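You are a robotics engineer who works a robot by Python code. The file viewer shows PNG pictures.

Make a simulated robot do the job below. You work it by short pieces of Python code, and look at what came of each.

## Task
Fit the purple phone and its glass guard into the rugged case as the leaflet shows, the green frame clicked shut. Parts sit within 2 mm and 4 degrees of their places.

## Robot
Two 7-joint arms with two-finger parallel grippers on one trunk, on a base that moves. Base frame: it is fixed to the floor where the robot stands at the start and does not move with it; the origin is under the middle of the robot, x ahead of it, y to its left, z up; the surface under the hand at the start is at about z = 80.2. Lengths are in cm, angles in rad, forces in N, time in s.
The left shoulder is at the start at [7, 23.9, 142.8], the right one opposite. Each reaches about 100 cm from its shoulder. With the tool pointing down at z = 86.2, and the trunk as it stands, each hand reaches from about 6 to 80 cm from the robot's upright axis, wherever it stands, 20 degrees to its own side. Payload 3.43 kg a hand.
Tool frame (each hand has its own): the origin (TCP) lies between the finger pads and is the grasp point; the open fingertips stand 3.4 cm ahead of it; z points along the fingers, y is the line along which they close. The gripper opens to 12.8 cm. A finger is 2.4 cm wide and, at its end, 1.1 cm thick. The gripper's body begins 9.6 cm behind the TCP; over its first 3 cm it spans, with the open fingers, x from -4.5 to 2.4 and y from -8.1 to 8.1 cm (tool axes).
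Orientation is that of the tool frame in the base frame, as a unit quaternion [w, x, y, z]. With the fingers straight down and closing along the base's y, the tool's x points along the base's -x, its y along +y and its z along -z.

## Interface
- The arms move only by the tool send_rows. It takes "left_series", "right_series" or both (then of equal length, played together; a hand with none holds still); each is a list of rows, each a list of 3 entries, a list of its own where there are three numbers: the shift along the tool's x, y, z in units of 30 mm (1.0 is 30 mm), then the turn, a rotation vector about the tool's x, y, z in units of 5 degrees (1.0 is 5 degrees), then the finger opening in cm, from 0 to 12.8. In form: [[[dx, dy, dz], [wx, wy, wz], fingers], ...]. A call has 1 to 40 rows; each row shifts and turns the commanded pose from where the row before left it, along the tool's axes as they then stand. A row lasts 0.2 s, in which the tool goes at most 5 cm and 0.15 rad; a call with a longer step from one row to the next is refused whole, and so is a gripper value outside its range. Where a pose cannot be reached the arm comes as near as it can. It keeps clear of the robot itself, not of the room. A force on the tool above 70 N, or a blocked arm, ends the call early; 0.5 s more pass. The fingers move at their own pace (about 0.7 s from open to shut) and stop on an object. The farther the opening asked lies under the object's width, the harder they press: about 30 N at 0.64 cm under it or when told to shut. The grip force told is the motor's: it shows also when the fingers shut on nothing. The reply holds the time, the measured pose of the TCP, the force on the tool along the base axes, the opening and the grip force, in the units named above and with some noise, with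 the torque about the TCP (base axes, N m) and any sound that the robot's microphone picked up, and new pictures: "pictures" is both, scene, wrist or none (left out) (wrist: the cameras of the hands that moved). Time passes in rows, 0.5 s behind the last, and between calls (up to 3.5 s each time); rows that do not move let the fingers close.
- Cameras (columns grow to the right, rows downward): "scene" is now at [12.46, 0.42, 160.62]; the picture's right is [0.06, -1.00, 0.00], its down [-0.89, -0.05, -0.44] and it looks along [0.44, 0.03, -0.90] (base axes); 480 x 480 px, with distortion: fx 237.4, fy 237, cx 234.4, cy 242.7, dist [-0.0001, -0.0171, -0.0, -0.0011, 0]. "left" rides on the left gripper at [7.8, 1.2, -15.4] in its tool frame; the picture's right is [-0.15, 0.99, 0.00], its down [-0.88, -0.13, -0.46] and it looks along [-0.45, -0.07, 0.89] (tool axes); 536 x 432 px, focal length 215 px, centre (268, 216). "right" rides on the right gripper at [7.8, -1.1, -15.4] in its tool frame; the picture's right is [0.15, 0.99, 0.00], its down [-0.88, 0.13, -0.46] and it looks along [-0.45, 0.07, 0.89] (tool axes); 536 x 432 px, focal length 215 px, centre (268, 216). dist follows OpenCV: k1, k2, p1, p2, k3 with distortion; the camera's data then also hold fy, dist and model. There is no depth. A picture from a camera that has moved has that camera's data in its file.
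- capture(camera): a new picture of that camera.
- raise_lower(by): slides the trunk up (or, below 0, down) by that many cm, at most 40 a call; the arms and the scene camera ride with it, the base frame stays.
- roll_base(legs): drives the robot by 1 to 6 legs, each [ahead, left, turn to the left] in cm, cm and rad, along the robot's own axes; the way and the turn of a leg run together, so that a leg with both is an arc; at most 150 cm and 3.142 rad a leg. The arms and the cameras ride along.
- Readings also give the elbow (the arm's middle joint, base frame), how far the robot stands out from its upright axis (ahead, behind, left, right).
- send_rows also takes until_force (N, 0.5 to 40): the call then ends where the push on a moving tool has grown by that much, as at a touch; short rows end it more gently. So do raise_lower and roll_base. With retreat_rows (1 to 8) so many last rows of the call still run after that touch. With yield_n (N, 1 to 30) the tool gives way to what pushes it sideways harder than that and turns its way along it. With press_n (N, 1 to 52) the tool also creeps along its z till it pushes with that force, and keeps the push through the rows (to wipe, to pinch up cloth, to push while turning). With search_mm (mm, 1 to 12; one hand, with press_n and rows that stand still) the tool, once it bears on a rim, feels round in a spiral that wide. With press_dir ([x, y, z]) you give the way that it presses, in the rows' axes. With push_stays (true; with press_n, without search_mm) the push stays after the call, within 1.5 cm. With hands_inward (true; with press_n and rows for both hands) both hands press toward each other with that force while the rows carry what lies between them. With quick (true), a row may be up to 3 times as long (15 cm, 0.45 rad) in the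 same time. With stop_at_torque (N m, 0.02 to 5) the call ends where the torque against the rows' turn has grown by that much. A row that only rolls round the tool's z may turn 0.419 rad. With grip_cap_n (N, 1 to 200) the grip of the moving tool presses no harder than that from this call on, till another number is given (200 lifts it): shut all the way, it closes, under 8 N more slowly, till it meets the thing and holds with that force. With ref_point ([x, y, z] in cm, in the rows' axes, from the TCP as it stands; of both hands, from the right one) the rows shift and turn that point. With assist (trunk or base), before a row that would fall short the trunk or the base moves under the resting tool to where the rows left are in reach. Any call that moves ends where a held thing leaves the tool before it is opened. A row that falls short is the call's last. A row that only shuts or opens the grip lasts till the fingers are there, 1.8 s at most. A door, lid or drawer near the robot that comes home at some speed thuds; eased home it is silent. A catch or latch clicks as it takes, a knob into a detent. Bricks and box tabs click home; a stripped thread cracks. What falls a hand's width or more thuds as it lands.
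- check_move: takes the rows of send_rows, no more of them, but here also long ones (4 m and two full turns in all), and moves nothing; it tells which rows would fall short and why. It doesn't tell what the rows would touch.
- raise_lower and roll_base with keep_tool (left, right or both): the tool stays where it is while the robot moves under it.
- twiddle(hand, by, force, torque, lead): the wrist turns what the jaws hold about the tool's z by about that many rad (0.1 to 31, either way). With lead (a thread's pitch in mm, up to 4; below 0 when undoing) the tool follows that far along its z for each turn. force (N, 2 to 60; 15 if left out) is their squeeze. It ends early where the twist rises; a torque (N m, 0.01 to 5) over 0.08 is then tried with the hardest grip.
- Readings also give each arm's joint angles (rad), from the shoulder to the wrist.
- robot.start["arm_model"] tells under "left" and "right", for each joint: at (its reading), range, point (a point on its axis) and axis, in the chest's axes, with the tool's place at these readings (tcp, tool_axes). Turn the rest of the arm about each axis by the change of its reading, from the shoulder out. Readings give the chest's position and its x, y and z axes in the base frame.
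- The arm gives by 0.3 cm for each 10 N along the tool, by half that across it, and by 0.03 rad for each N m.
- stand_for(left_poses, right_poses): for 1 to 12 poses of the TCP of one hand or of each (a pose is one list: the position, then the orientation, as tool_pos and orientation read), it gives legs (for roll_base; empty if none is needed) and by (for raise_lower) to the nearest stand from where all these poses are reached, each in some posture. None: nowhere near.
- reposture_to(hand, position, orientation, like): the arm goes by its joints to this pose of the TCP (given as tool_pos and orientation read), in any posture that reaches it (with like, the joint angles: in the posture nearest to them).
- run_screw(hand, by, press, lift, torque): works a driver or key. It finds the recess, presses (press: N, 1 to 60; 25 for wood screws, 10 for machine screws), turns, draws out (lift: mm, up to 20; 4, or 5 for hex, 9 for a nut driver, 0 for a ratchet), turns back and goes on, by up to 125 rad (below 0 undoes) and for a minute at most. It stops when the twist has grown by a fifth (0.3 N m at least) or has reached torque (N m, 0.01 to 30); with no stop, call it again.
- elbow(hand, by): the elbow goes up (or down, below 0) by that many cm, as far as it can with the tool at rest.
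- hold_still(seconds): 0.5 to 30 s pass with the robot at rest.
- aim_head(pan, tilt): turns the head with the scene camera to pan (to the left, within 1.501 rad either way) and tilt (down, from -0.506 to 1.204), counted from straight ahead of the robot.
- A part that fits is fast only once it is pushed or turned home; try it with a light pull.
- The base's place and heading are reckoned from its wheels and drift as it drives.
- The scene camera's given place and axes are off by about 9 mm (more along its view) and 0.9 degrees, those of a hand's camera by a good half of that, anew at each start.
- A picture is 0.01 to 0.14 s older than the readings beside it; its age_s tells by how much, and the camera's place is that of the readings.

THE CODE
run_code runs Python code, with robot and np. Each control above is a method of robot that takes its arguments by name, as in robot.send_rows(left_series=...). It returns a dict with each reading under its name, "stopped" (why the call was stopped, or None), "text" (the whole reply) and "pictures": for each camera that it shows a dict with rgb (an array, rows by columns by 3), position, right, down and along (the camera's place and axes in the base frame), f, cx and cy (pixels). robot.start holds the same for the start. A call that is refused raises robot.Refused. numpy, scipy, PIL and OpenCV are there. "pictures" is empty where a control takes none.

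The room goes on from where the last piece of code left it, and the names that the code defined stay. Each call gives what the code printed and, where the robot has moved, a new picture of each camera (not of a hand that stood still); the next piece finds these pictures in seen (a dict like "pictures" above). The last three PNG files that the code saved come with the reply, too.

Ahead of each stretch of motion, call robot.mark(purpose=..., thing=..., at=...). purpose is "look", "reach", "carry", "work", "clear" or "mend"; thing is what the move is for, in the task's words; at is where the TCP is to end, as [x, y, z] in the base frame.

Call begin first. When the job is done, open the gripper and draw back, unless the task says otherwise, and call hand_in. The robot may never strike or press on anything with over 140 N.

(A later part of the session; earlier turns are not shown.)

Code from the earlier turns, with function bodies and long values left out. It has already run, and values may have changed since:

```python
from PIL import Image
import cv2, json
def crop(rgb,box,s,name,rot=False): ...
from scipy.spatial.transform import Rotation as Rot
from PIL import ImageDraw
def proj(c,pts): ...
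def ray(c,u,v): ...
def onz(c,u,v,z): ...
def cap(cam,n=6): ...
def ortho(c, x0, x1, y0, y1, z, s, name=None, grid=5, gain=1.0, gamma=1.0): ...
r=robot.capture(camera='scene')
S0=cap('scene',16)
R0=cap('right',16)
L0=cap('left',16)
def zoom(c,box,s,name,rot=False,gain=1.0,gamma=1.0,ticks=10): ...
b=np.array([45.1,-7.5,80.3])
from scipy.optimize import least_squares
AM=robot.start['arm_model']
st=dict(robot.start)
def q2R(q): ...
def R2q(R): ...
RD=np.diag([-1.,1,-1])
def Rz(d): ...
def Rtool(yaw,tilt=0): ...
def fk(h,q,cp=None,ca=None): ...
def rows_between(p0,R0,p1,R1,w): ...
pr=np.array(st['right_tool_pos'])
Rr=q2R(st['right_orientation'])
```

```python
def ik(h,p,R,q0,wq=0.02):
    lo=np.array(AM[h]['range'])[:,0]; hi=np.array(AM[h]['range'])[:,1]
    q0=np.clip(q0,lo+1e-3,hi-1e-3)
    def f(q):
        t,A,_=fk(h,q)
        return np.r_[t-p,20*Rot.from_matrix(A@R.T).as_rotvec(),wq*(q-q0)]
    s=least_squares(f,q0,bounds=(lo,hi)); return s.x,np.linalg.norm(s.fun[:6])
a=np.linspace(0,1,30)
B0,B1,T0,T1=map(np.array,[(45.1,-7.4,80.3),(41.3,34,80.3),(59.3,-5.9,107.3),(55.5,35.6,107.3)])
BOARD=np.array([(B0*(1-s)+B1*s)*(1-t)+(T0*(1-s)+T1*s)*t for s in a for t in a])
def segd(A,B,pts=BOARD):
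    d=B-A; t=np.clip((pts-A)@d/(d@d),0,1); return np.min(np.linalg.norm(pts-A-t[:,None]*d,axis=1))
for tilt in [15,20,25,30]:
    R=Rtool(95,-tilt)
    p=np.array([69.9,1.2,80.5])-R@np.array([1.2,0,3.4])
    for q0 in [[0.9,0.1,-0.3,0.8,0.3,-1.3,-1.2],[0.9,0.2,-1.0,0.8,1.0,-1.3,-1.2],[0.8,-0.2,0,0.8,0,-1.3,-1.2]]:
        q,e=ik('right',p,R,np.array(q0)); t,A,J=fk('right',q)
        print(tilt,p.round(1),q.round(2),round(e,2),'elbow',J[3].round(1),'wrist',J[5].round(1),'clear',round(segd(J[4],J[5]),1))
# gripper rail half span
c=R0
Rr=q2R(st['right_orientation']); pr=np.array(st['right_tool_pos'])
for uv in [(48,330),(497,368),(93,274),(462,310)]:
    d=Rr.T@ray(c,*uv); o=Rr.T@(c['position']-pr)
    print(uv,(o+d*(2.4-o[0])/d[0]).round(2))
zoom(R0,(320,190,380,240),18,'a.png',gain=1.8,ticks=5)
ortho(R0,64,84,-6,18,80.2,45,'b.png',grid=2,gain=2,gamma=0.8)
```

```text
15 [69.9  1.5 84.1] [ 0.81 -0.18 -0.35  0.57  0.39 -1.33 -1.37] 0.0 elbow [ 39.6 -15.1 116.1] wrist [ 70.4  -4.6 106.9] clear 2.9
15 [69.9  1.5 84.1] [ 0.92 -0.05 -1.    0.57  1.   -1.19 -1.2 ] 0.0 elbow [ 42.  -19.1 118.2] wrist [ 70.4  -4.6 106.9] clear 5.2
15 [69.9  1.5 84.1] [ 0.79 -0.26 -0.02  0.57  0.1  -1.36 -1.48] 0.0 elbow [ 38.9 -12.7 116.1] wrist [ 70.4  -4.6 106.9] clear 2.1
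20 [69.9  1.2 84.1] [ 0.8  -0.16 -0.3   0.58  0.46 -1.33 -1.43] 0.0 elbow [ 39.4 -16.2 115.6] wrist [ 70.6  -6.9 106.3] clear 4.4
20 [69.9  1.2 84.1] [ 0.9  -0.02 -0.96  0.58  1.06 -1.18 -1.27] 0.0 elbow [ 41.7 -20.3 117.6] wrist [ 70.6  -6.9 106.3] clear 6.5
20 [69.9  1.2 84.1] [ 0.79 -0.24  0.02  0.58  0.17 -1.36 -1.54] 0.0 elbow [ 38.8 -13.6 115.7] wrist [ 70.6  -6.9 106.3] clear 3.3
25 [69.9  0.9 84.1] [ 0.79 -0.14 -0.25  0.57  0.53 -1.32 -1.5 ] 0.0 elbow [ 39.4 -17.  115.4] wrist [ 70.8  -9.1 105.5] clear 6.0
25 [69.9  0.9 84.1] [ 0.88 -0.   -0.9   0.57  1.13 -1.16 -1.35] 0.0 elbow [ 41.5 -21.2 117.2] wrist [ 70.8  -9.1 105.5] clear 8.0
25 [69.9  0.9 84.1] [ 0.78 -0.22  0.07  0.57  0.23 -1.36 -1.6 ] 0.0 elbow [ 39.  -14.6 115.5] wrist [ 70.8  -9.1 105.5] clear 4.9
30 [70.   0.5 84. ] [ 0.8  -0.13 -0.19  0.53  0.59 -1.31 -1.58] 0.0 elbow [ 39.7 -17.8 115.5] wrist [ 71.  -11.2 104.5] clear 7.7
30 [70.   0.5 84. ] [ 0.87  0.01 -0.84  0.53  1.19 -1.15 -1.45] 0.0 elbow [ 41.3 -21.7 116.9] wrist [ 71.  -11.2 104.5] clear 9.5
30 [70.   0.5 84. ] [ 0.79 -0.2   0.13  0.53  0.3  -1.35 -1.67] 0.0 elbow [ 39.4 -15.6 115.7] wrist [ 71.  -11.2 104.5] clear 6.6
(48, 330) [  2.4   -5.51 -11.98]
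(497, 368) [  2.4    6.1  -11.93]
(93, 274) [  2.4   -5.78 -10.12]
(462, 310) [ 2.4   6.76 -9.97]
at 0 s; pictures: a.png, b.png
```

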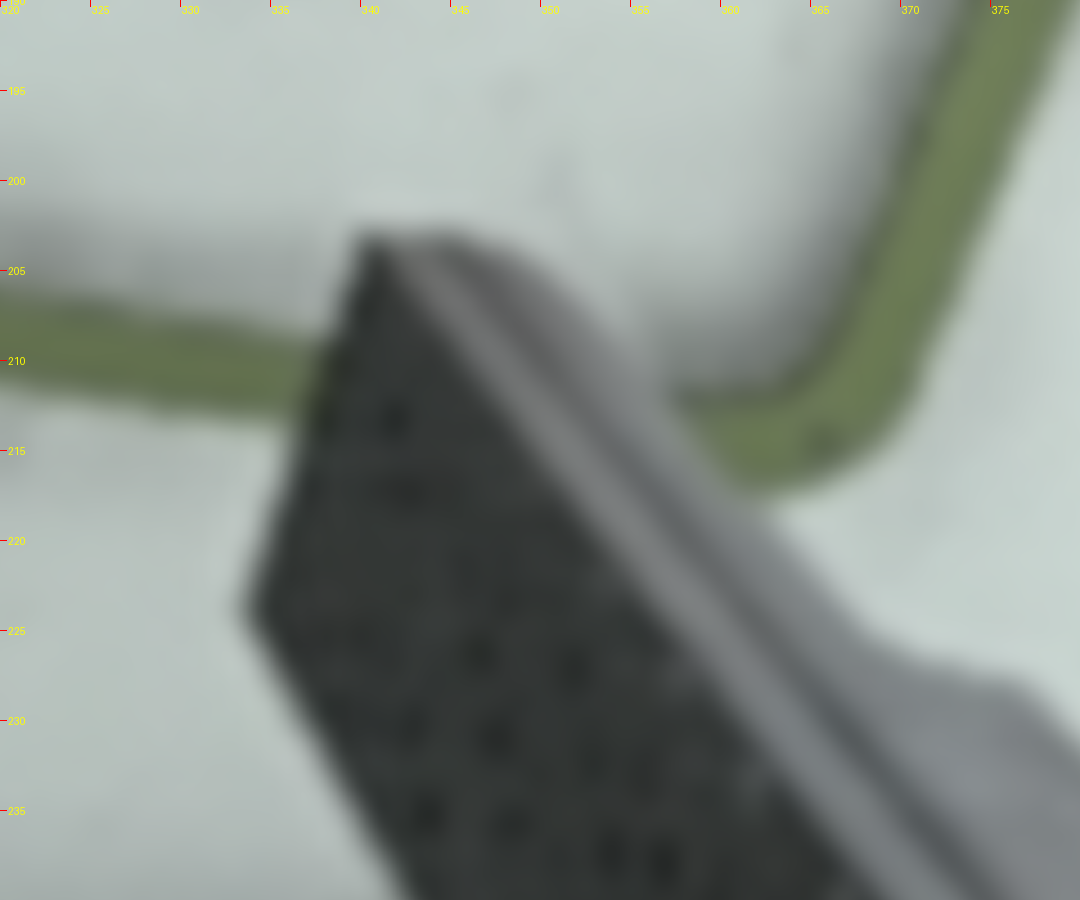

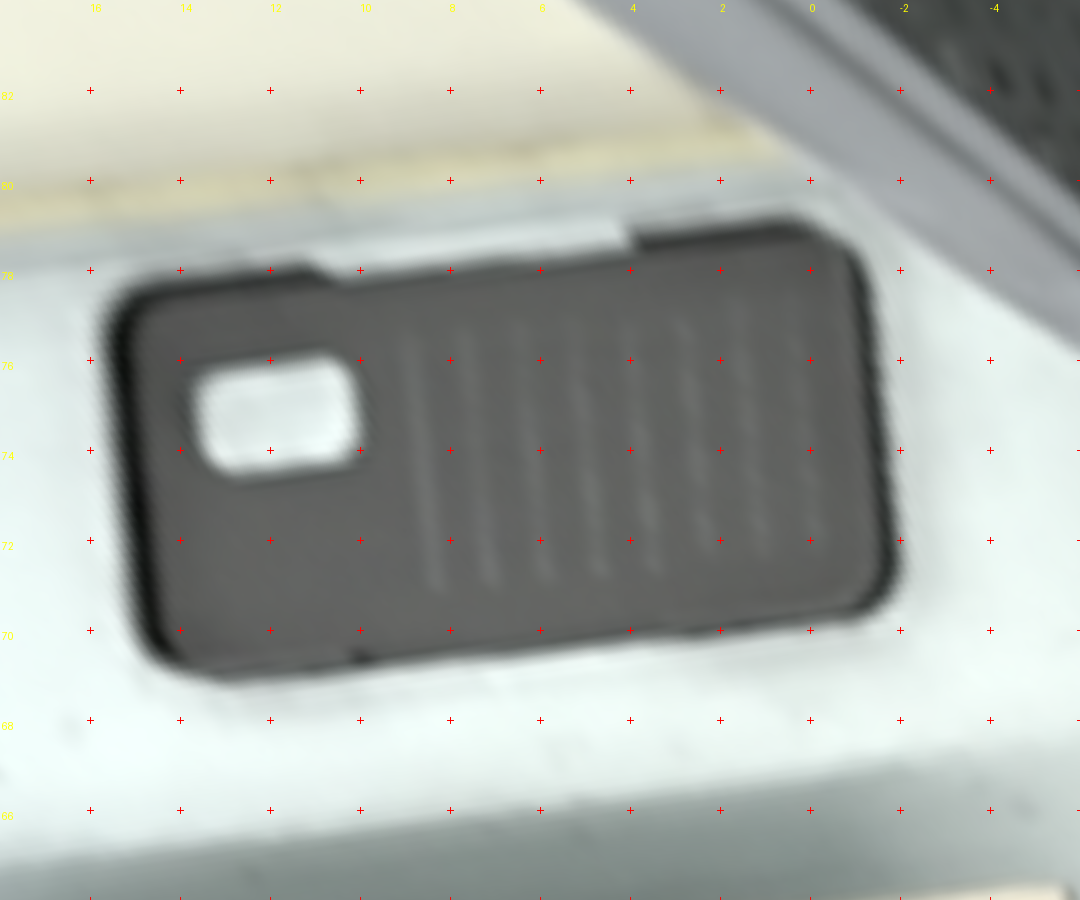

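```python
from scipy.interpolate import PchipInterpolator, CubicSpline
from scipy.spatial.transform import Slerp
LOG=[]
def upd(r):
    for k,v in r.items():
        if k not in('pictures',): st[k]=v
    LOG.append({k:v for k,v in r.items() if k!='pictures'})
    return r
def pose(h): return np.array(st[h+'_tool_pos'],float), q2R(st[h+'_orientation'])
def plan(h,wps,w=None,start=None,w0=None,vmax=3.6,amax=0.125,nmin=3,wfrac=(0,1),smooth=True):
    """wps: list of (p,R). smooth path, eased timing -> rows, poses"""
    p0,R0_=start if start is not None else pose(h)
    Ps=np.array([p0]+[np.array(p,float) for p,R in wps]); Rs=Rot.from_matrix(np.array([R0_]+[R for p,R in wps]))
    d=[max(np.linalg.norm(Ps[i+1]-Ps[i])/vmax,(Rs[i].inv()*Rs[i+1]).magnitude()/amax,1e-3) for i in range(len(wps))]
    s=np.r_[0,np.cumsum(d)]
    fp=PchipInterpolator(s,Ps) if (smooth and len(wps)>1) else (lambda t:np.array([np.interp(t,s,Ps[:,k]) for k in range(3)]).T)
    fr=Slerp(s,Rs)
    n=max(nmin,int(np.ceil(s[-1]))+2)
    while True:
        v=np.minimum(1,np.minimum(np.arange(n)+.7,np.arange(n)[::-1]+.7)/2.7)
        t=np.clip(np.r_[0,np.cumsum(v)]/v.sum()*s[-1],0,s[-1])
        pp=fp(t); rr=fr(t).as_matrix()
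        ok=np.max(np.linalg.norm(np.diff(pp,axis=0),axis=1))<min(4.9,vmax*1.3) and max(Rot.from_matrix(rr[i].T@rr[i+1]).magnitude() for i in range(n))<0.145
        if ok: break
        n+=1
    if w0 is None: w0=W[h]
    if w is None: w=w0
    ws=np.interp((np.arange(n)+1)/n,wfrac,[w0,w])
    rows=[rows_between(pp[i],rr[i],pp[i+1],rr[i+1],float(ws[i]))[0] for i in range(n)]
    return rows,list(zip(pp[1:],rr[1:]))
W={'left':12.8,'right':12.8}
CMD={}
def brief(r,h):
    keys=['clock',h+'_tool_pos',h+'_orientation',h+'_ft_force',h+'_moment',h+'_width',h+'_finger_force',h+'_joint angles',h+'_elbow','chest position']
    known=set(robot.start.keys())
    print({k:r.get(k) for k in keys}, 'STOPPED:',r['stopped'], {k:v for k,v in r.items() if k not in known})
def send(h,rows,**kw):
    r=upd(robot.send_rows(**{h+'_series':rows},**kw)); W[h]=rows[-1][2]; brief(r,h); return r
def go(h,wps,w=None,kw={},**pk):
    rows,ps=plan(h,wps,w,**pk)
    c=robot.check_move(**{h+'_series':rows})
    if 'every row is in reach' not in c['text']:
        print('NOT MOVED',c['text']); return None
    r=send(h,rows,**kw); CMD[h]=ps[-1]
    p,R=pose(h); print('rows',len(rows),'err',(p-ps[-1][0]).round(2),np.degrees(Rot.from_matrix(R@ps[-1][1].T).as_rotvec()).round(2))
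    return r
def chain(h,wps,w=3):
    p0,R0_=pose(h); rows=[]
    for p,R in wps:
        rows+=rows_between(p0,R0_,p,R,w); p0,R0_=np.array(p,float),R
    return robot.check_move(**{h+'_series':rows})['text']
TIPC=np.array([1.2,0,3.4])
def bycorner(c,R): return (np.array(c,float)-R@TIPC,R)
Rg=Rtool(95,-30); Rp=Rtool(8,-30)
print(chain('right',[([66,-17,92],Rtool(60,-18)),bycorner([69.8,0,85],Rg),bycorner([69.9,1,80.5],Rg),bycorner([69.9,0,85],Rg),bycorner([66,-22,86],Rg),bycorner([50,-16,86],Rtool(30,-30)),bycorner([35.2,-10.5,84],Rp),bycorner([35.2,-10.5,80.5],Rp)]))
```

```text
every row is in reach
at 0 s; pictures: scene
```

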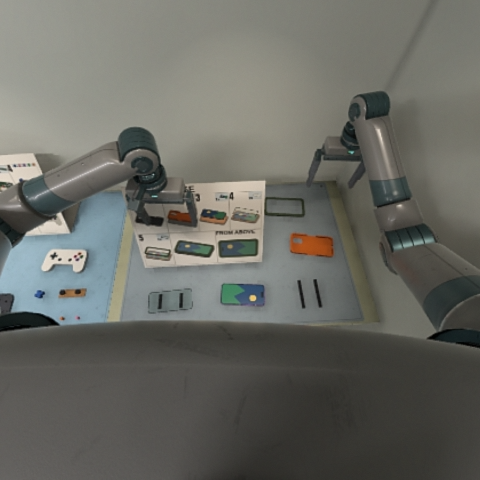

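```python
def shot(h,n=10):
    c=cap(h,n); c['tp'],c['tR']=pose(h); c['w']=st[h+'_width']; return c
R0['tp'],R0['tR']=pose('right'); R0['w']=12.8
L0['tp'],L0['tR']=pose('left'); L0['w']=12.8
robot.mark(purpose='reach',thing='black shell of the rugged case',at=[70,0.5,84])
go('right',[([68,-14,93],Rtool(72,-24))],w=4.5)
R1=shot('right'); S1=cap('scene',10)
zoom(R1,(0,0,536,330),2.4,'a.png',True,gain=1.4,ticks=20)
print({k:R1[k] for k in ['position','right','down','along']}, R1['tR'].T@(R1['position']-R1['tp']), R0['tR'].T@(R0['position']-R0['tp']))
```

```text
{'clock': 3.8, 'right_tool_pos': [67.75, -14.0, 93.15], 'right_orientation': [0.169, -0.572, 0.793, 0.121], 'right_ft_force': [-0.8, 0.8, -0.3], 'right_moment': [-0.01, -0.03, 0.0], 'right_width': 4.48, 'right_finger_force': 0.1, 'right_joint angles': [0.665, 0.377, -0.667, 1.361, 0.944, -1.405, -0.742], 'right_elbow': [34.05, -38.21, 112.54], 'chest position': [0.51, -0.06, 142.94]} STOPPED: None {"right joints allow a turn about the tool's z of": [4.363, -2.443], 'the right forearm leant on something, up to 35 N': ''}
rows 13 err [-0.25  0.    0.15] [-0.02 -0.08 -0.41]
{'position': array([ 64.69, -26.88, 104.03]), 'right': array([-0.9812,  0.1836, -0.0593]), 'down': array([0.0713, 0.6303, 0.7731]), 'along': array([ 0.1793,  0.7543, -0.6316])} [  7.62193416  -1.18004053 -15.30183074] [  7.82056439  -1.05       -15.27438944]
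at 4 s; pictures: scene, right, a.png
```

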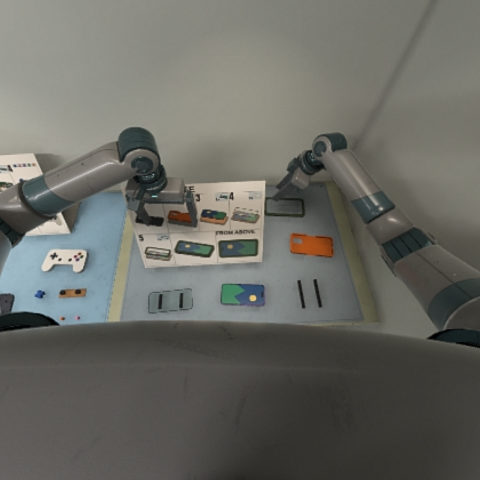

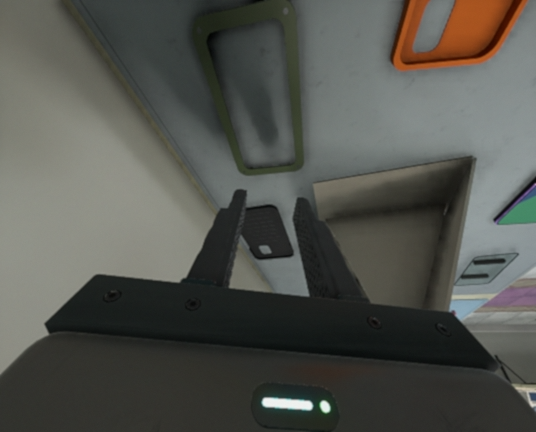

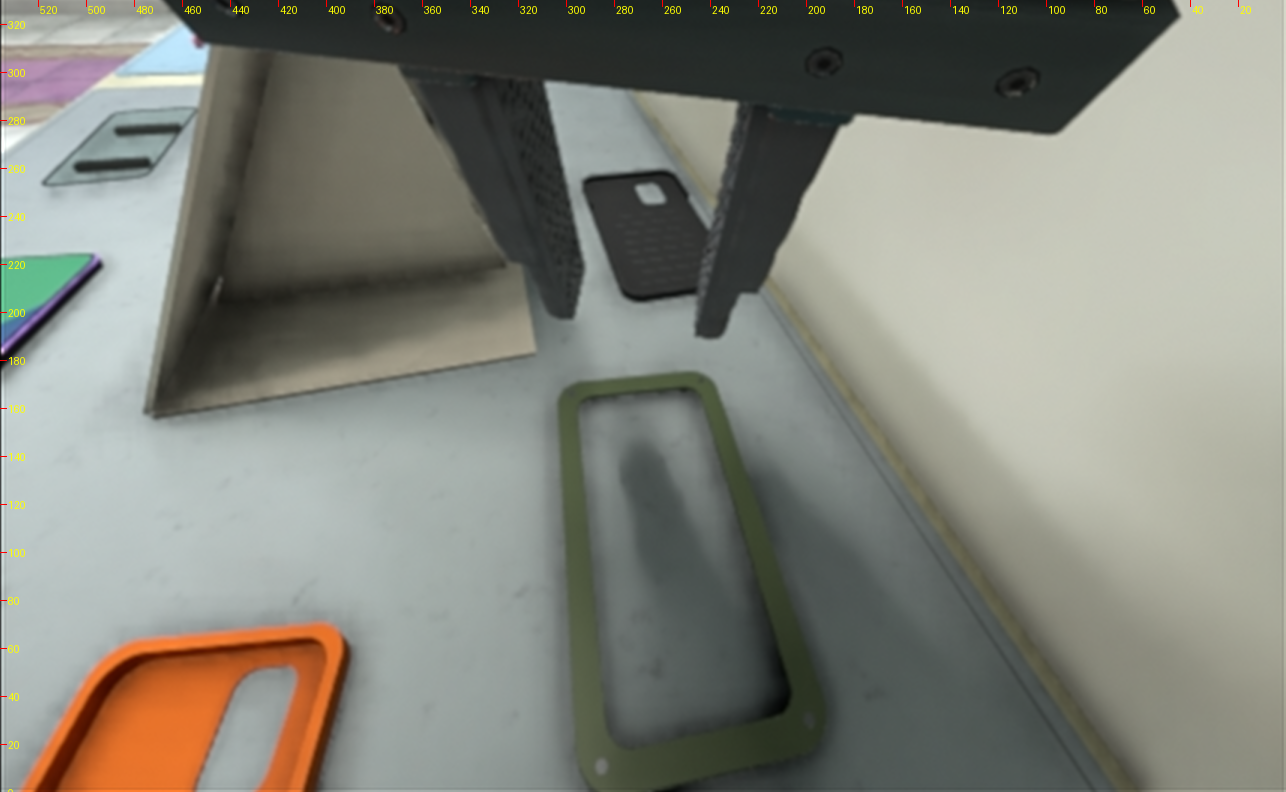

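```python
def swivel(h,q,**k):
    t,A,J=fk(h,q,**k); S,E,Wr=J[1],J[3],J[5]
    d=(Wr-S)/np.linalg.norm(Wr-S); e=E-S-((E-S)@d)*d
    dn=np.array([0,0,-1.])-(-d[2])*d; dn/=np.linalg.norm(dn); out=np.cross(d,dn)*(1 if h=='left' else -1)
    return np.degrees(np.arctan2(e@out,e@dn)),np.linalg.norm(e),np.linalg.norm(Wr-S),E,Wr
print(swivel('left',st['left_joint angles']))
print(swivel('right',robot.start['right_joint angles']))
print(swivel('right',st['right_joint angles']))
print(LOG[-1]['text'])
zoom(S1,(260,100,480,340),5,'a.png',gain=1.5,ticks=20)
zoom(R1,(436,150,536,432),4,'b.png',True,gain=1.3,ticks=20)
ortho(S1,10,85,20,100,80.2,12,'c.png')
```

```text
(np.float64(67.10785055178938), np.float64(30.902494739365984), np.float64(43.593116992298945), array([ 32.7540684 ,  50.28814217, 121.04962685]), array([ 47.49576114,  20.50845532, 127.34297959]))
(np.float64(28.284253531635827), np.float64(22.742497523154146), np.float64(61.489009541077245), array([ 35.07894833, -37.29754237, 113.3435273 ]), array([ 65.62577175, -29.14034586, 125.35287402]))
(np.float64(42.67502019650428), np.float64(21.11972247797738), np.float64(63.835879284596466), array([ 33.99738557, -37.92843312, 112.63419506]), array([ 64.32079736, -23.14131329, 115.02314391]))
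clock: 3.8
left_tool_pos: [48.01, 20.46, 103.44]
left_orientation: [-0.001, 0.0, 1.0, 0.0]
left_ft_force: [0.9, 0.3, 0.2]
left_moment: [-0.02, 0.03, 0.0]
left_width: 12.81
left_finger_force: 0.1
left_joint angles: [0.82, 0.73, -1.066, 2.128, 1.082, -1.803, 1.199]
left_elbow: [32.6, 50.4, 121.0]
right_tool_pos: [67.75, -14.0, 93.15]
right_orientation: [0.169, -0.572, 0.793, 0.121]
right_ft_force: [-0.8, 0.8, -0.3]
right_moment: [-0.01, -0.03, 0.0]
right_width: 4.48
right_finger_force: 0.1
right_joint angles: [0.665, 0.377, -0.667, 1.361, 0.944, -1.405, -0.742]
right_elbow: [34.05, -38.21, 112.54]
right joints allow a turn about the tool's z of: [4.363, -2.443]
the right forearm leant on something, up to 35 N
trunk travel left (down, up): [-90.9, 3.1]
robot x, y, heading: [0.04, 0.26, -0.004]
stands out: [73.5, 29.9, 58.6, 46.4]
chest position: [0.51, -0.06, 142.94]
chest axes: [[1.0, 0.0, -0.0039], [0.0, 1.0, -0.0003], [0.0039, 0.0003, 1.0]]
head pan, tilt: [0.058, 1.107]
at 4 s; pictures: a.png, b.png, c.png
```

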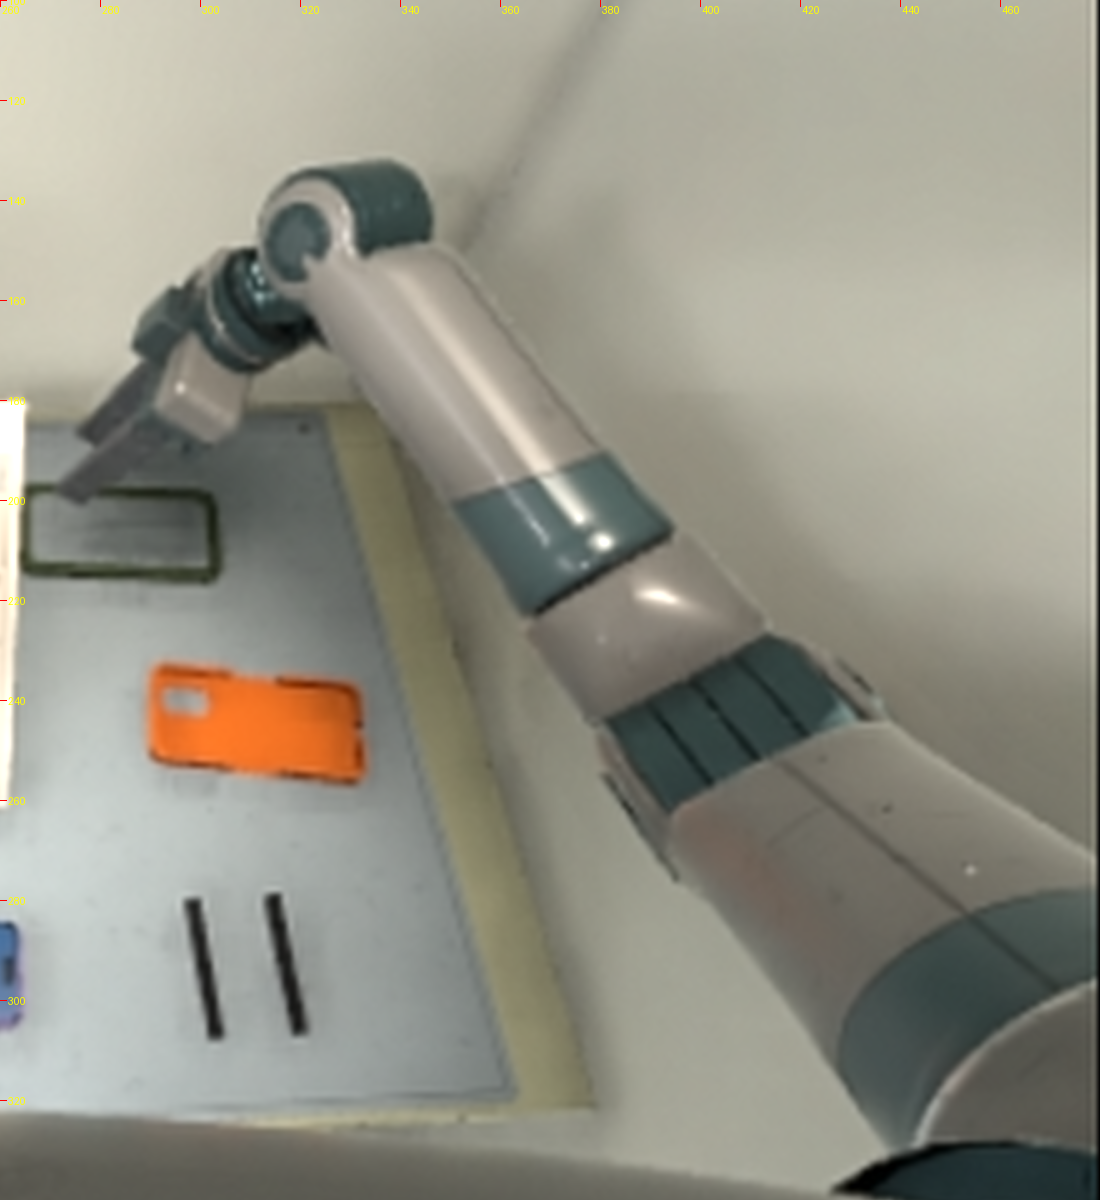

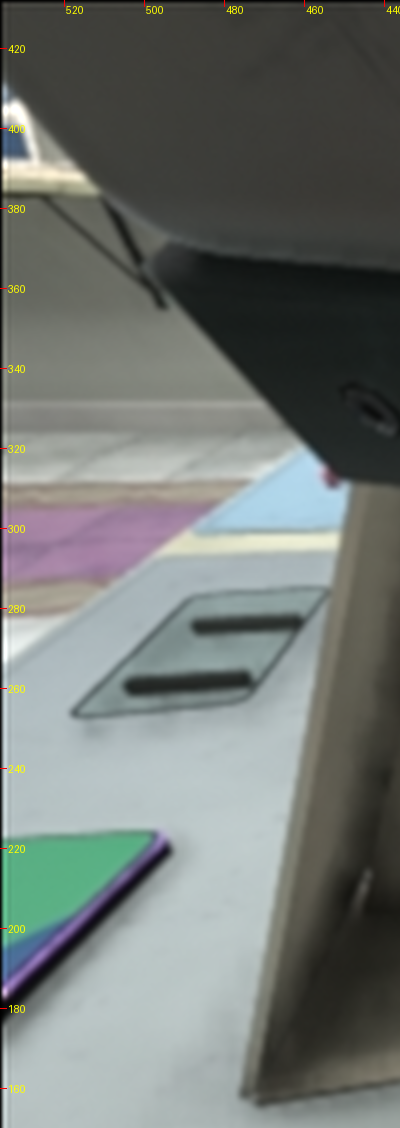

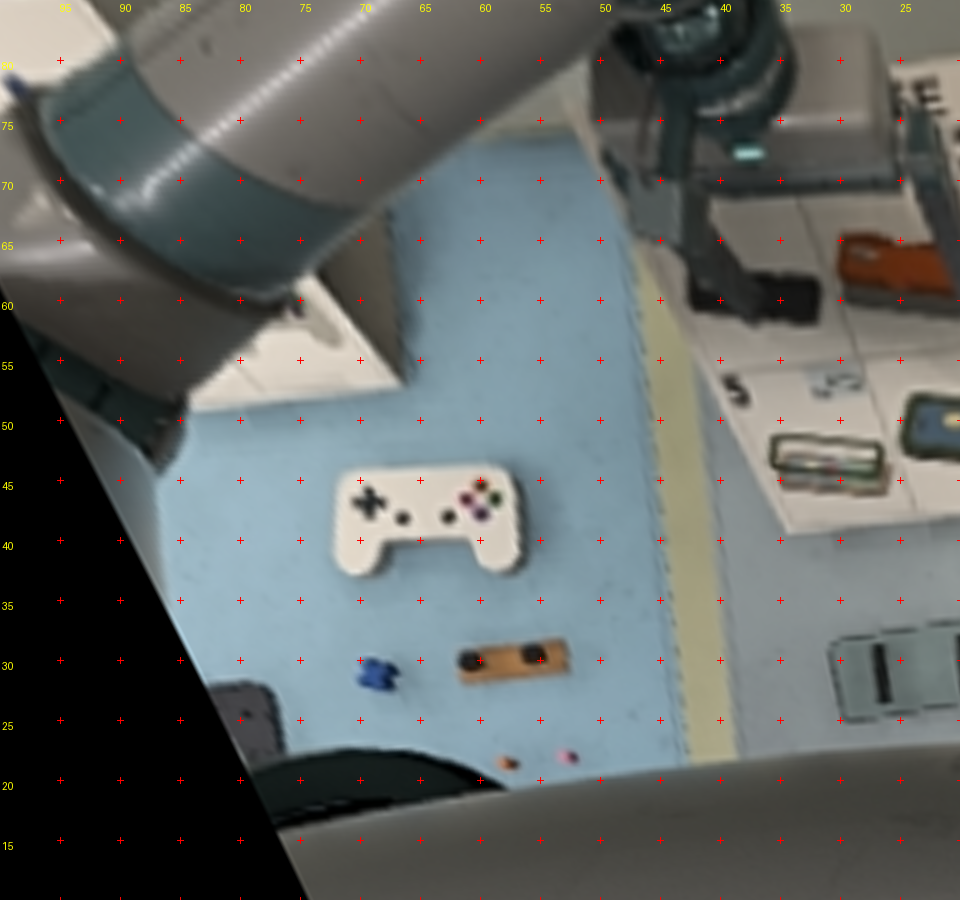

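```python
Rg=Rtool(95,-29)
go('right',[bycorner([69.8,-0.3,83.2],Rg)],w=3.0)
R2=shot('right'); S2=cap('scene',10)
print(swivel('right',st['right_joint angles']), st['stands out'])
t,A,J=fk('right',st['right_joint angles']); print('clear',segd(J[4],J[5]))
zoom(R2,(160,120,380,300),5.5,'a.png',True,gain=1.8,gamma=0.8,ticks=10)
print({k:R2[k] for k in ['position','right','down','along']}, R2['tR'].T@(R2['position']-R2['tp']))
ortho(R2,62,84,-12,18,80.2,36,'b.png',grid=2,gain=2,gamma=0.8)
```

```text
{'clock': 6.7, 'right_tool_pos': [70.01, -0.76, 86.61], 'right_orientation': [-0.167, 0.717, -0.65, -0.185], 'right_ft_force': [0.3, 0.9, -0.3], 'right_moment': [-0.01, 0.01, -0.02], 'right_width': 2.89, 'right_finger_force': 0.1, 'right_joint angles': [0.826, 0.065, -0.756, 0.747, 1.07, -1.271, -1.347], 'right_elbow': [40.04, -24.59, 115.67], 'chest position': [0.49, 0.15, 142.85]} STOPPED: None {"right joints allow a turn about the tool's z of": [4.538, -1.571]}
rows 7 err [ 0.16  0.14 -0.15] [-0.12  0.05  0.63]
(np.float64(37.664011685518666), np.float64(10.712612510906283), np.float64(73.69120878153767), array([ 40.06146974, -24.38841029, 115.56265752]), array([ 70.57937915, -12.12829419, 107.67406017])) [77.3, 29.9, 58.7, 32.9]
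clear 10.522268883881557
{'position': array([ 72.41, -14.75,  96.37]), 'right': array([-0.9719, -0.2241, -0.0715]), 'down': array([-0.1839,  0.535 ,  0.8245]), 'along': array([-0.1466,  0.8146, -0.5613])} [  7.68208136  -1.00669621 -15.38537906]
at 7 s; pictures: scene, right, a.png, b.png
```

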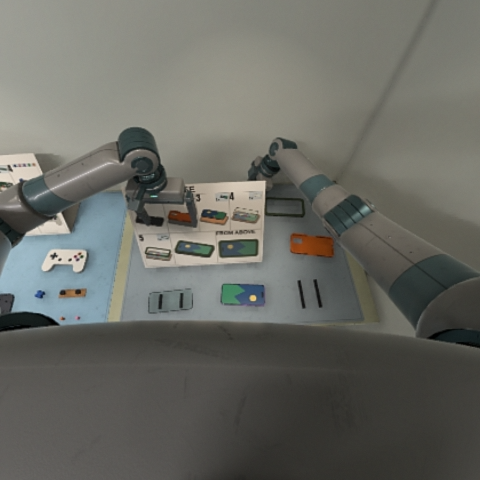

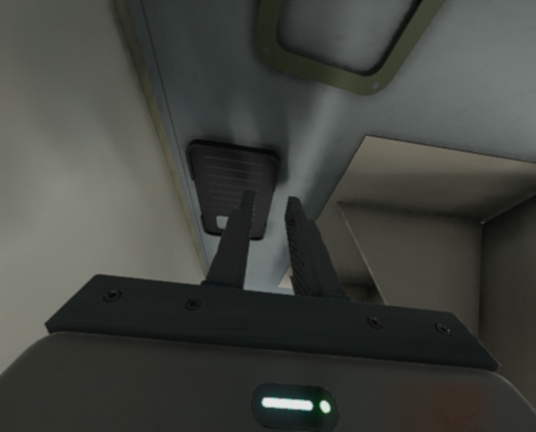

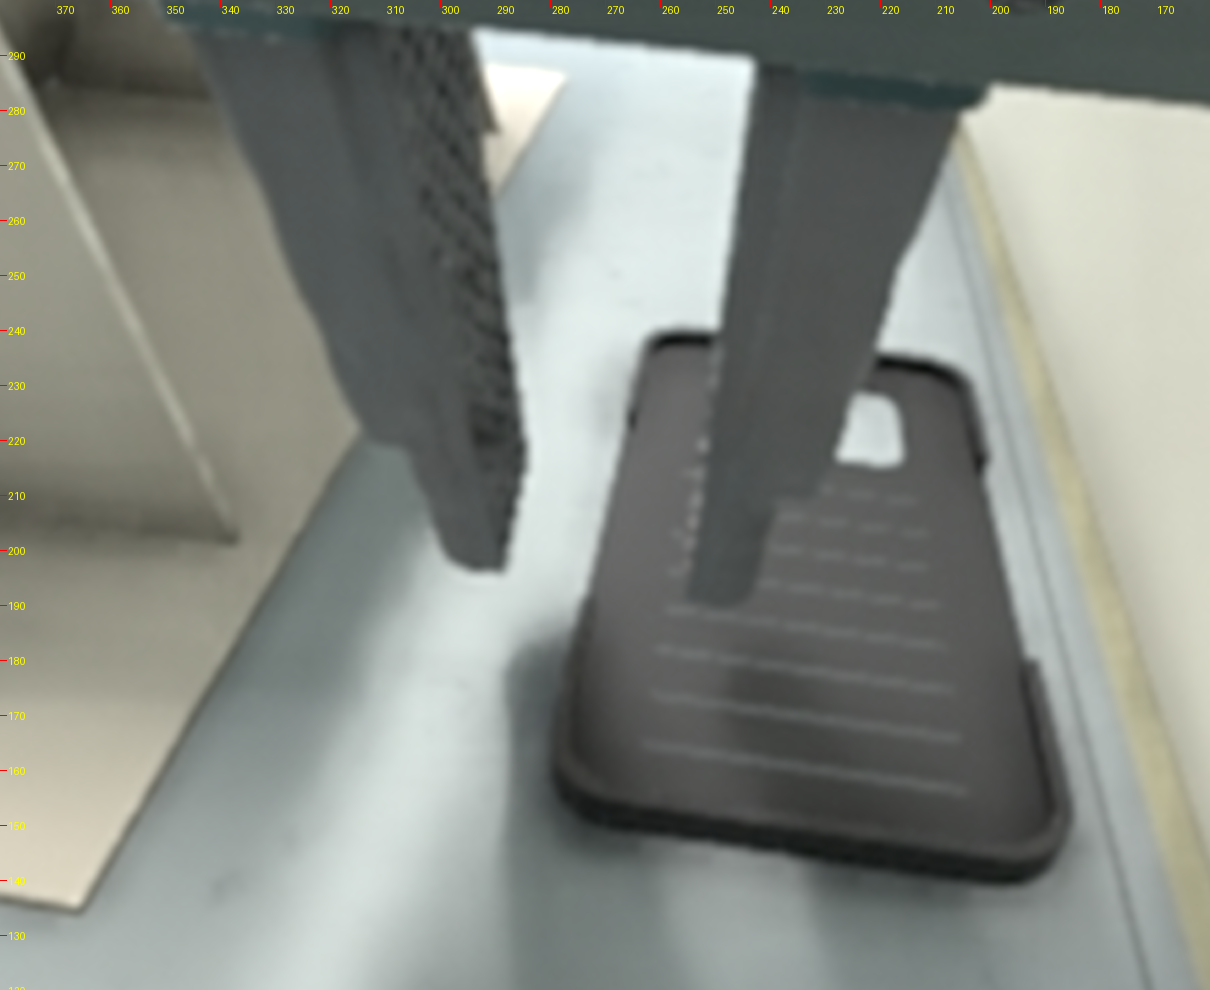

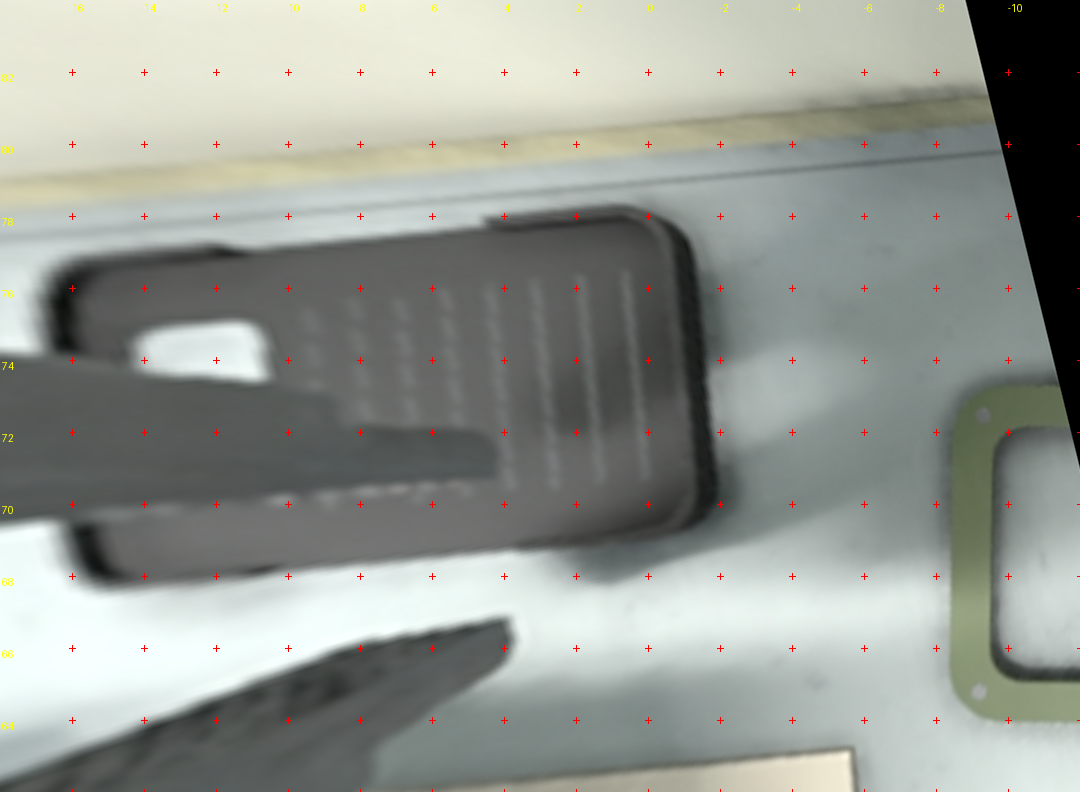

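```python
def tiles(items,name,half=9,s=14,cols=5,gain=1.0):
    T=2*half*s; rows=(len(items)+cols-1)//cols
    M=Image.new('RGB',(cols*T,rows*T))
    for i,(c,u,v,lab) in enumerate(items):
        us=u-half+(np.arange(T)+.5)/s; vs=v-half+(np.arange(T)+.5)/s
        U,V=np.meshgrid(us,vs)
        im=cv2.remap(c['rgb'].astype(np.float32),U.astype(np.float32),V.astype(np.float32),cv2.INTER_CUBIC,borderMode=cv2.BORDER_REPLICATE)
        im=(im-im.min())/(im.max()-im.min()+1e-6)*255
        I=Image.fromarray(im.astype(np.uint8)); D=ImageDraw.Draw(I)
        D.line([T/2-7,T/2,T/2+7,T/2],fill=(255,0,0)); D.line([T/2,T/2-7,T/2,T/2+7],fill=(255,0,0))
        D.text((3,3),'%s %.1f %.1f'%(lab,u,v),fill=(255,0,255)); D.rectangle([0,0,T-1,T-1],outline=(0,0,255))
        M.paste(I,((i%cols)*T,(i//cols)*T))
    M.save(name)
obs={'standc':[('R0',404,169.5),('R1',313,183),('R2',365.3,134.3)],
'dotFL':[('R0',365.7,214.7),('R1',244,171.5),('R2',266,52)],
'dotNL':[('R1',298.5,167),('R2',376,86)],
'dotNR':[('R0',295.3,163.5),('R1',285.5,10.8)],
'dotFR':[('R1',198.6,30)],
'gus':[('R0',456,165.5),('R1',325,219),('R2',337,201.5)],
'standf':[('R0',457,21.5),('R1',476,158)],
'tipA':[('R0',200.3,183.5),('R1',246.5,190),('R2',255.3,190.7)],
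'tipB':[('R0',339.7,202.7),('R1',297,198),('R2',288.2,196)],
'tipB2':[('R0',333.3,224),('R1',293,219),('R2',284.3,217)]}
it=[(globals()[n],u,v,k+' '+n) for k,l in obs.items() for n,u,v in l]
tiles(it,'a.png')
def tocam(c): return np.array([c['right'],c['down'],c['along']]).T
for c in [R0,R1,R2]: print((c['tR'].T@tocam(c)).T.round(4))
print(seen['right']['position'],seen['right'].keys())
```

```text
[[ 1.453e-01  9.894e-01 -3.000e-04]
 [-8.805e-01  1.291e-01 -4.562e-01]
 [-4.512e-01  6.650e-02  8.900e-01]]
[[ 0.1475  0.989  -0.0023]
 [-0.8814  0.1303 -0.454 ]
 [-0.4487  0.069   0.8911]]
[[ 0.1469  0.9891  0.0018]
 [-0.8802  0.1314 -0.4559]
 [-0.4513  0.0654  0.8901]]
[ 72.41 -14.75  96.37] dict_keys(['position', 'right', 'down', 'along', 'f', 'cx', 'cy', 'age_s', 'rgb'])
at 7 s; pictures: a.png
```

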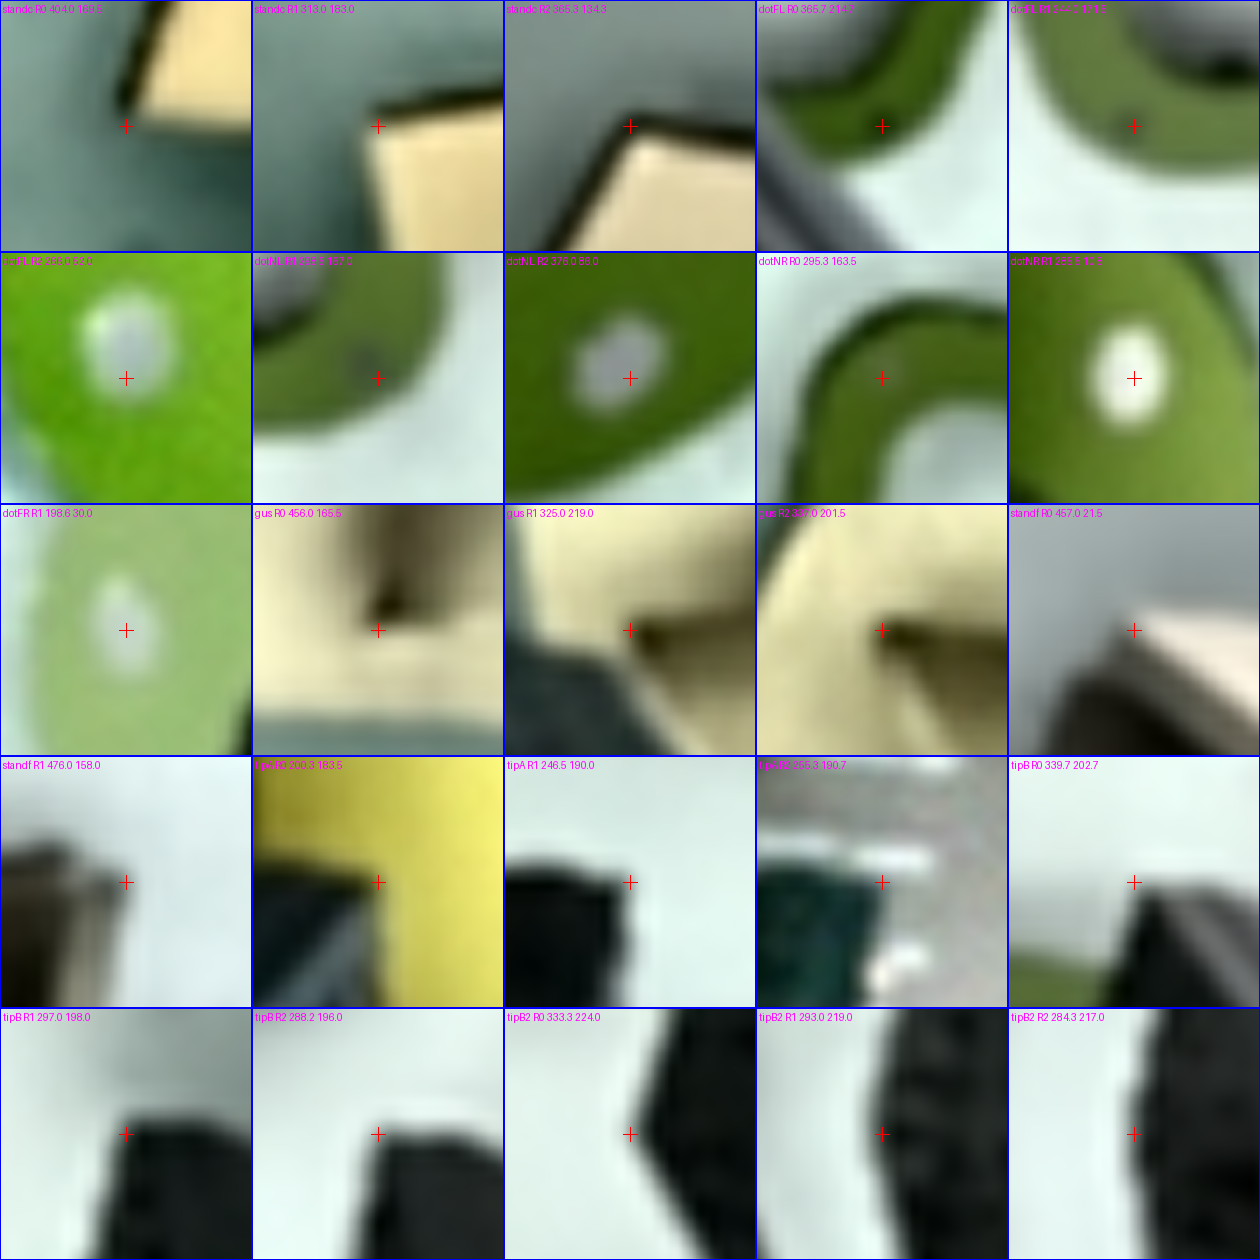

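```python
MNT={'right':(np.array([7.8,-1.15,-15.4]),None),'left':(np.array([7.8,1.15,-15.4]),None)}
def orth(M):
    U,_,Vt=np.linalg.svd(M); return U@Vt
MNT['right']=(MNT['right'][0],orth(sum(c['tR'].T@tocam(c) for c in [R0,R1,R2])))
Fm=np.diag([1,-1,1.]); MNT['left']=(MNT['left'][0],Fm@MNT['right'][1]@np.diag([-1,1,1.]))
def toolof(c,h='right'):
    R=orth(tocam(c))@MNT[h][1].T; return c['position']-R@MNT[h][0],R
def truecam(c,d,e=np.zeros(6),h='right'):
    p,R=toolof(c,h); R=Rot.from_rotvec(e[3:]).as_matrix()@R; p=p+e[:3]
    C=R@Rot.from_rotvec(d[3:]).as_matrix()@MNT[h][1]
    o=dict(c); o['position']=p+R@(MNT[h][0]+d[:3]); o['right'],o['down'],o['along']=C.T; o['tp']=p; o['tR']=R
    return o
pts={'standc':[('R0',404.3,169.2),('R1',312,182.8),('R2',365.3,134.5)],
'dotFL':[('R0',365.8,214.5),('R1',243.7,171.5),('R2',266.1,49.6)],
'dotNL':[('R1',297.5,165.7),('R2',375.2,85)],
'dotNR':[('R0',295.8,163.2),('R1',285.2,10.6)],
'gus':[('R0',455.2,165.3),('R1',324.5,218.5),('R2',336.3,200.9)]}
tips=[('R0',1,-1,200.3,182.9),('R1',1,-1,246.3,189.4),('R2',1,-1,255.6,190.3),('R0',1,1,339.8,202.6),('R1',1,1,296.5,196.5),('R2',1,1,287.8,195.3),('R0',-1,1,333.4,224),('R1',-1,1,291.9,218.3),('R2',-1,1,283.8,217.2)]
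names=['R0','R1','R2']
def f(x):
    d=x[:6]; E=x[6:24].reshape(3,6); tp=x[24:27]; X=x[27:].reshape(-1,3)
    C={n:truecam(globals()[n],d,E[i]) for i,n in enumerate(names)}
    r=[d[:3]/0.5,d[3:]/0.01,(E/np.array([.05]*3+[.001]*3)).ravel(),(tp-[1.2,0,3.4])/0.07]
    for i,(k,l) in enumerate(pts.items()):
        for n,u,v in l: r.append((proj(C[n],X[i])-[u,v])/0.35)
    for n,sx,sy,u,v in tips:
        c=C[n]; r.append((proj(c,c['tp']+c['tR']@np.array([sx*tp[0],sy*(c['w']/2+tp[1]),tp[2]]))-[u,v])/0.5)
    return np.concatenate(r)
x0=np.r_[np.zeros(24),1.2,0,3.4,np.concatenate([onz(globals()[l[0][0]],l[0][1],l[0][2],80.5) for l in pts.values()])]
s=least_squares(f,x0); x=s.x; sd=np.sqrt(np.diag(np.linalg.inv(s.jac.T@s.jac)))
np.set_printoptions(suppress=True,precision=3,linewidth=160)
print(x[:6],sd[:6]); print(x[6:24].reshape(3,6)); print(x[24:27]); print(x[27:].reshape(-1,3)); print(s.fun[27:].round(1))
DL={'right':x[:6].copy(),'left':np.zeros(6)}
A=ortho(truecam(R0,DL['right']),66,82,-6,18,80.3,36,grid=2,gain=2,gamma=0.8)
B=ortho(truecam(R2,DL['right']),66,82,-6,18,80.3,36,grid=2,gain=2,gamma=0.8)
def stack(l,name,hor=False):
    a=[np.array(i) for i in l]; Image.fromarray(np.concatenate(a,1 if hor else 0)).save(name)
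stack([A,B],'a.png')
for c in [R0,R1,R2]: print(toolof(c)[0],c['tp'])
```

```text
[ 0.198 -0.324  0.203 -0.004  0.007 -0.002] [0.104 0.083 0.125 0.004 0.005 0.004]
[[ 0.001  0.021 -0.001  0.    -0.    -0.   ]
 [ 0.001 -0.029  0.002 -0.     0.     0.   ]
 [-0.002  0.008 -0.001  0.     0.    -0.   ]]
[1.156 0.081 3.383]
[[ 63.804  -6.15   80.486]
 [ 72.748  -9.83   80.985]
 [ 65.57   -9.743  80.976]
 [ 65.399 -24.466  80.906]
 [ 61.947   2.143  80.451]]
[-0.8 -0.3  0.   0.1 -0.1  0.3  0.3  0.3 -0.1 -0.3  0.1  0.   0.2  0.3 -0.1 -0.2  0.8 -0.1 -0.2 -0.3  0.2  0.1 -0.   0.1  0.1 -0.2  0.1  0.1  0.6  0.  -0.6
  0.7  0.3 -0.3  0.1 -0.2  0.7 -0.2 -0.8 -0.4 -0.5  0.1 -0.4  0.2]
[ 66.074 -28.968 101.161] [ 66.08 -29.06 101.28]
[ 67.802 -13.827  93.11 ] [ 67.75 -14.    93.15]
[69.883 -0.651 86.666] [70.01 -0.76 86.61]
at 7 s; pictures: a.png
```

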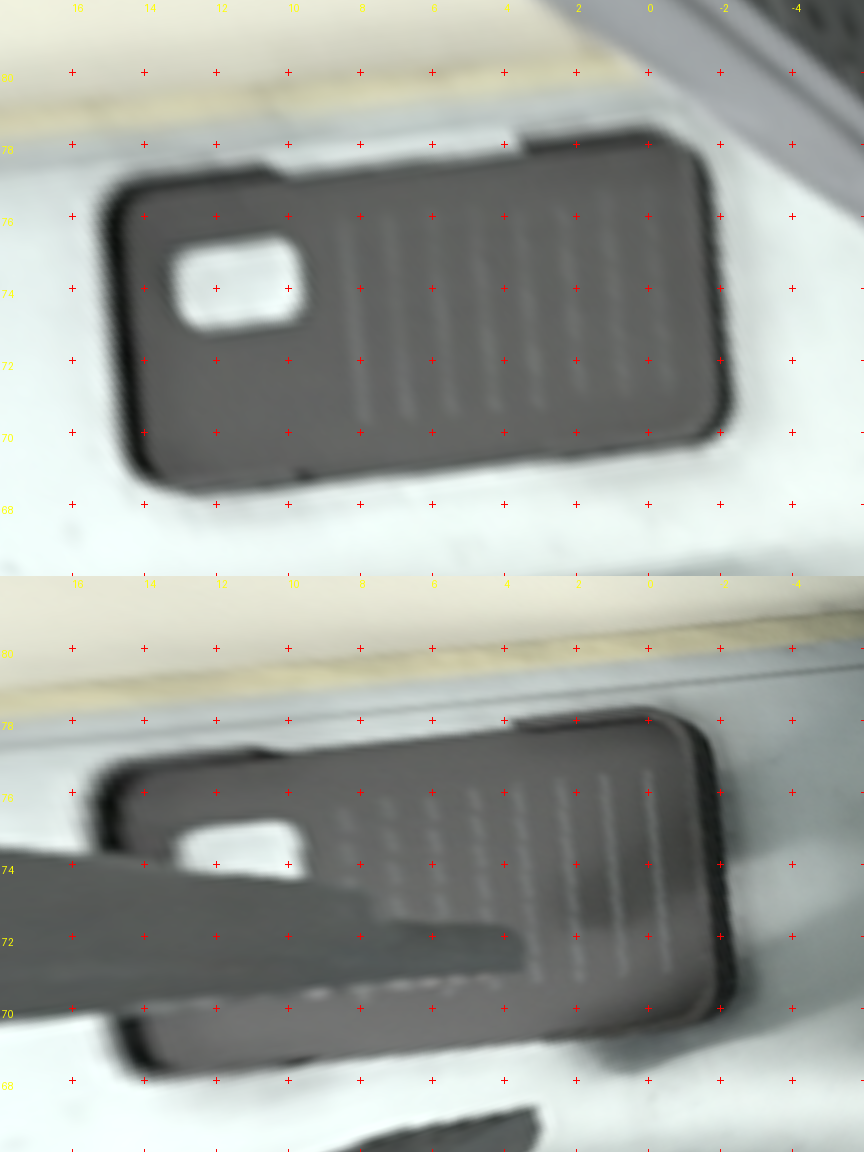

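```python
def line_rows(p0,R,p1,n,w):
    d=(np.array(p1,float)-p0)/n
    return [[list(R.T@d/3),[0,0,0],w] for i in range(n)]
Rg=Rtool(95.5,-24.5)
pa,_=bycorner([69.55,0.9,80.9],Rg); pb,_=bycorner([69.55,0.9,80.4],Rg)
q,e=ik('right',pb,Rg,np.array(st['right_joint angles'])); t,A,J=fk('right',q); print('clear',segd(J[4],J[5]),swivel('right',q)[0])
rows,ps=plan('right',[(pa,Rg)],w=2.0,vmax=1.0,start=toolof(R2))
rows+=line_rows(pa,Rg,pb,4,2.0)
r=send('right',rows,until_force=2.5)
R3=shot('right'); p,R=toolof(R3); print(p,pb,p+R@TIPC,np.degrees(Rot.from_matrix(R@Rg.T).as_rotvec()))
p,R=pose('right'); print(p+R@TIPC)
zoom(R3,(180,150,330,270),8,'a.png',True,gain=1.8,gamma=0.8,ticks=10)
```

```text
clear 7.655436630445156 37.9948618194319
{'clock': 9.0, 'right_tool_pos': [69.74, 0.31, 83.99], 'right_orientation': [-0.142, 0.722, -0.658, -0.16], 'right_ft_force': [0.3, -1.0, -1.0], 'right_moment': [0.0, 0.0, -0.01], 'right_width': 1.88, 'right_finger_force': 0.1, 'right_joint angles': [0.84, 0.007, -0.794, 0.644, 1.011, -1.22, -1.34], 'right_elbow': [40.42, -22.06, 116.1], 'chest position': [0.49, 0.16, 142.85]} STOPPED: None {"right joints allow a turn about the tool's z of": [4.538, -1.571]}
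[69.509  0.317 83.986] [69.58   0.583 83.992] [69.464  0.64  80.395] [ 0.106  0.231 -0.125]
[69.689  0.637 80.4  ]
at 9 s; pictures: scene, right, a.png
```

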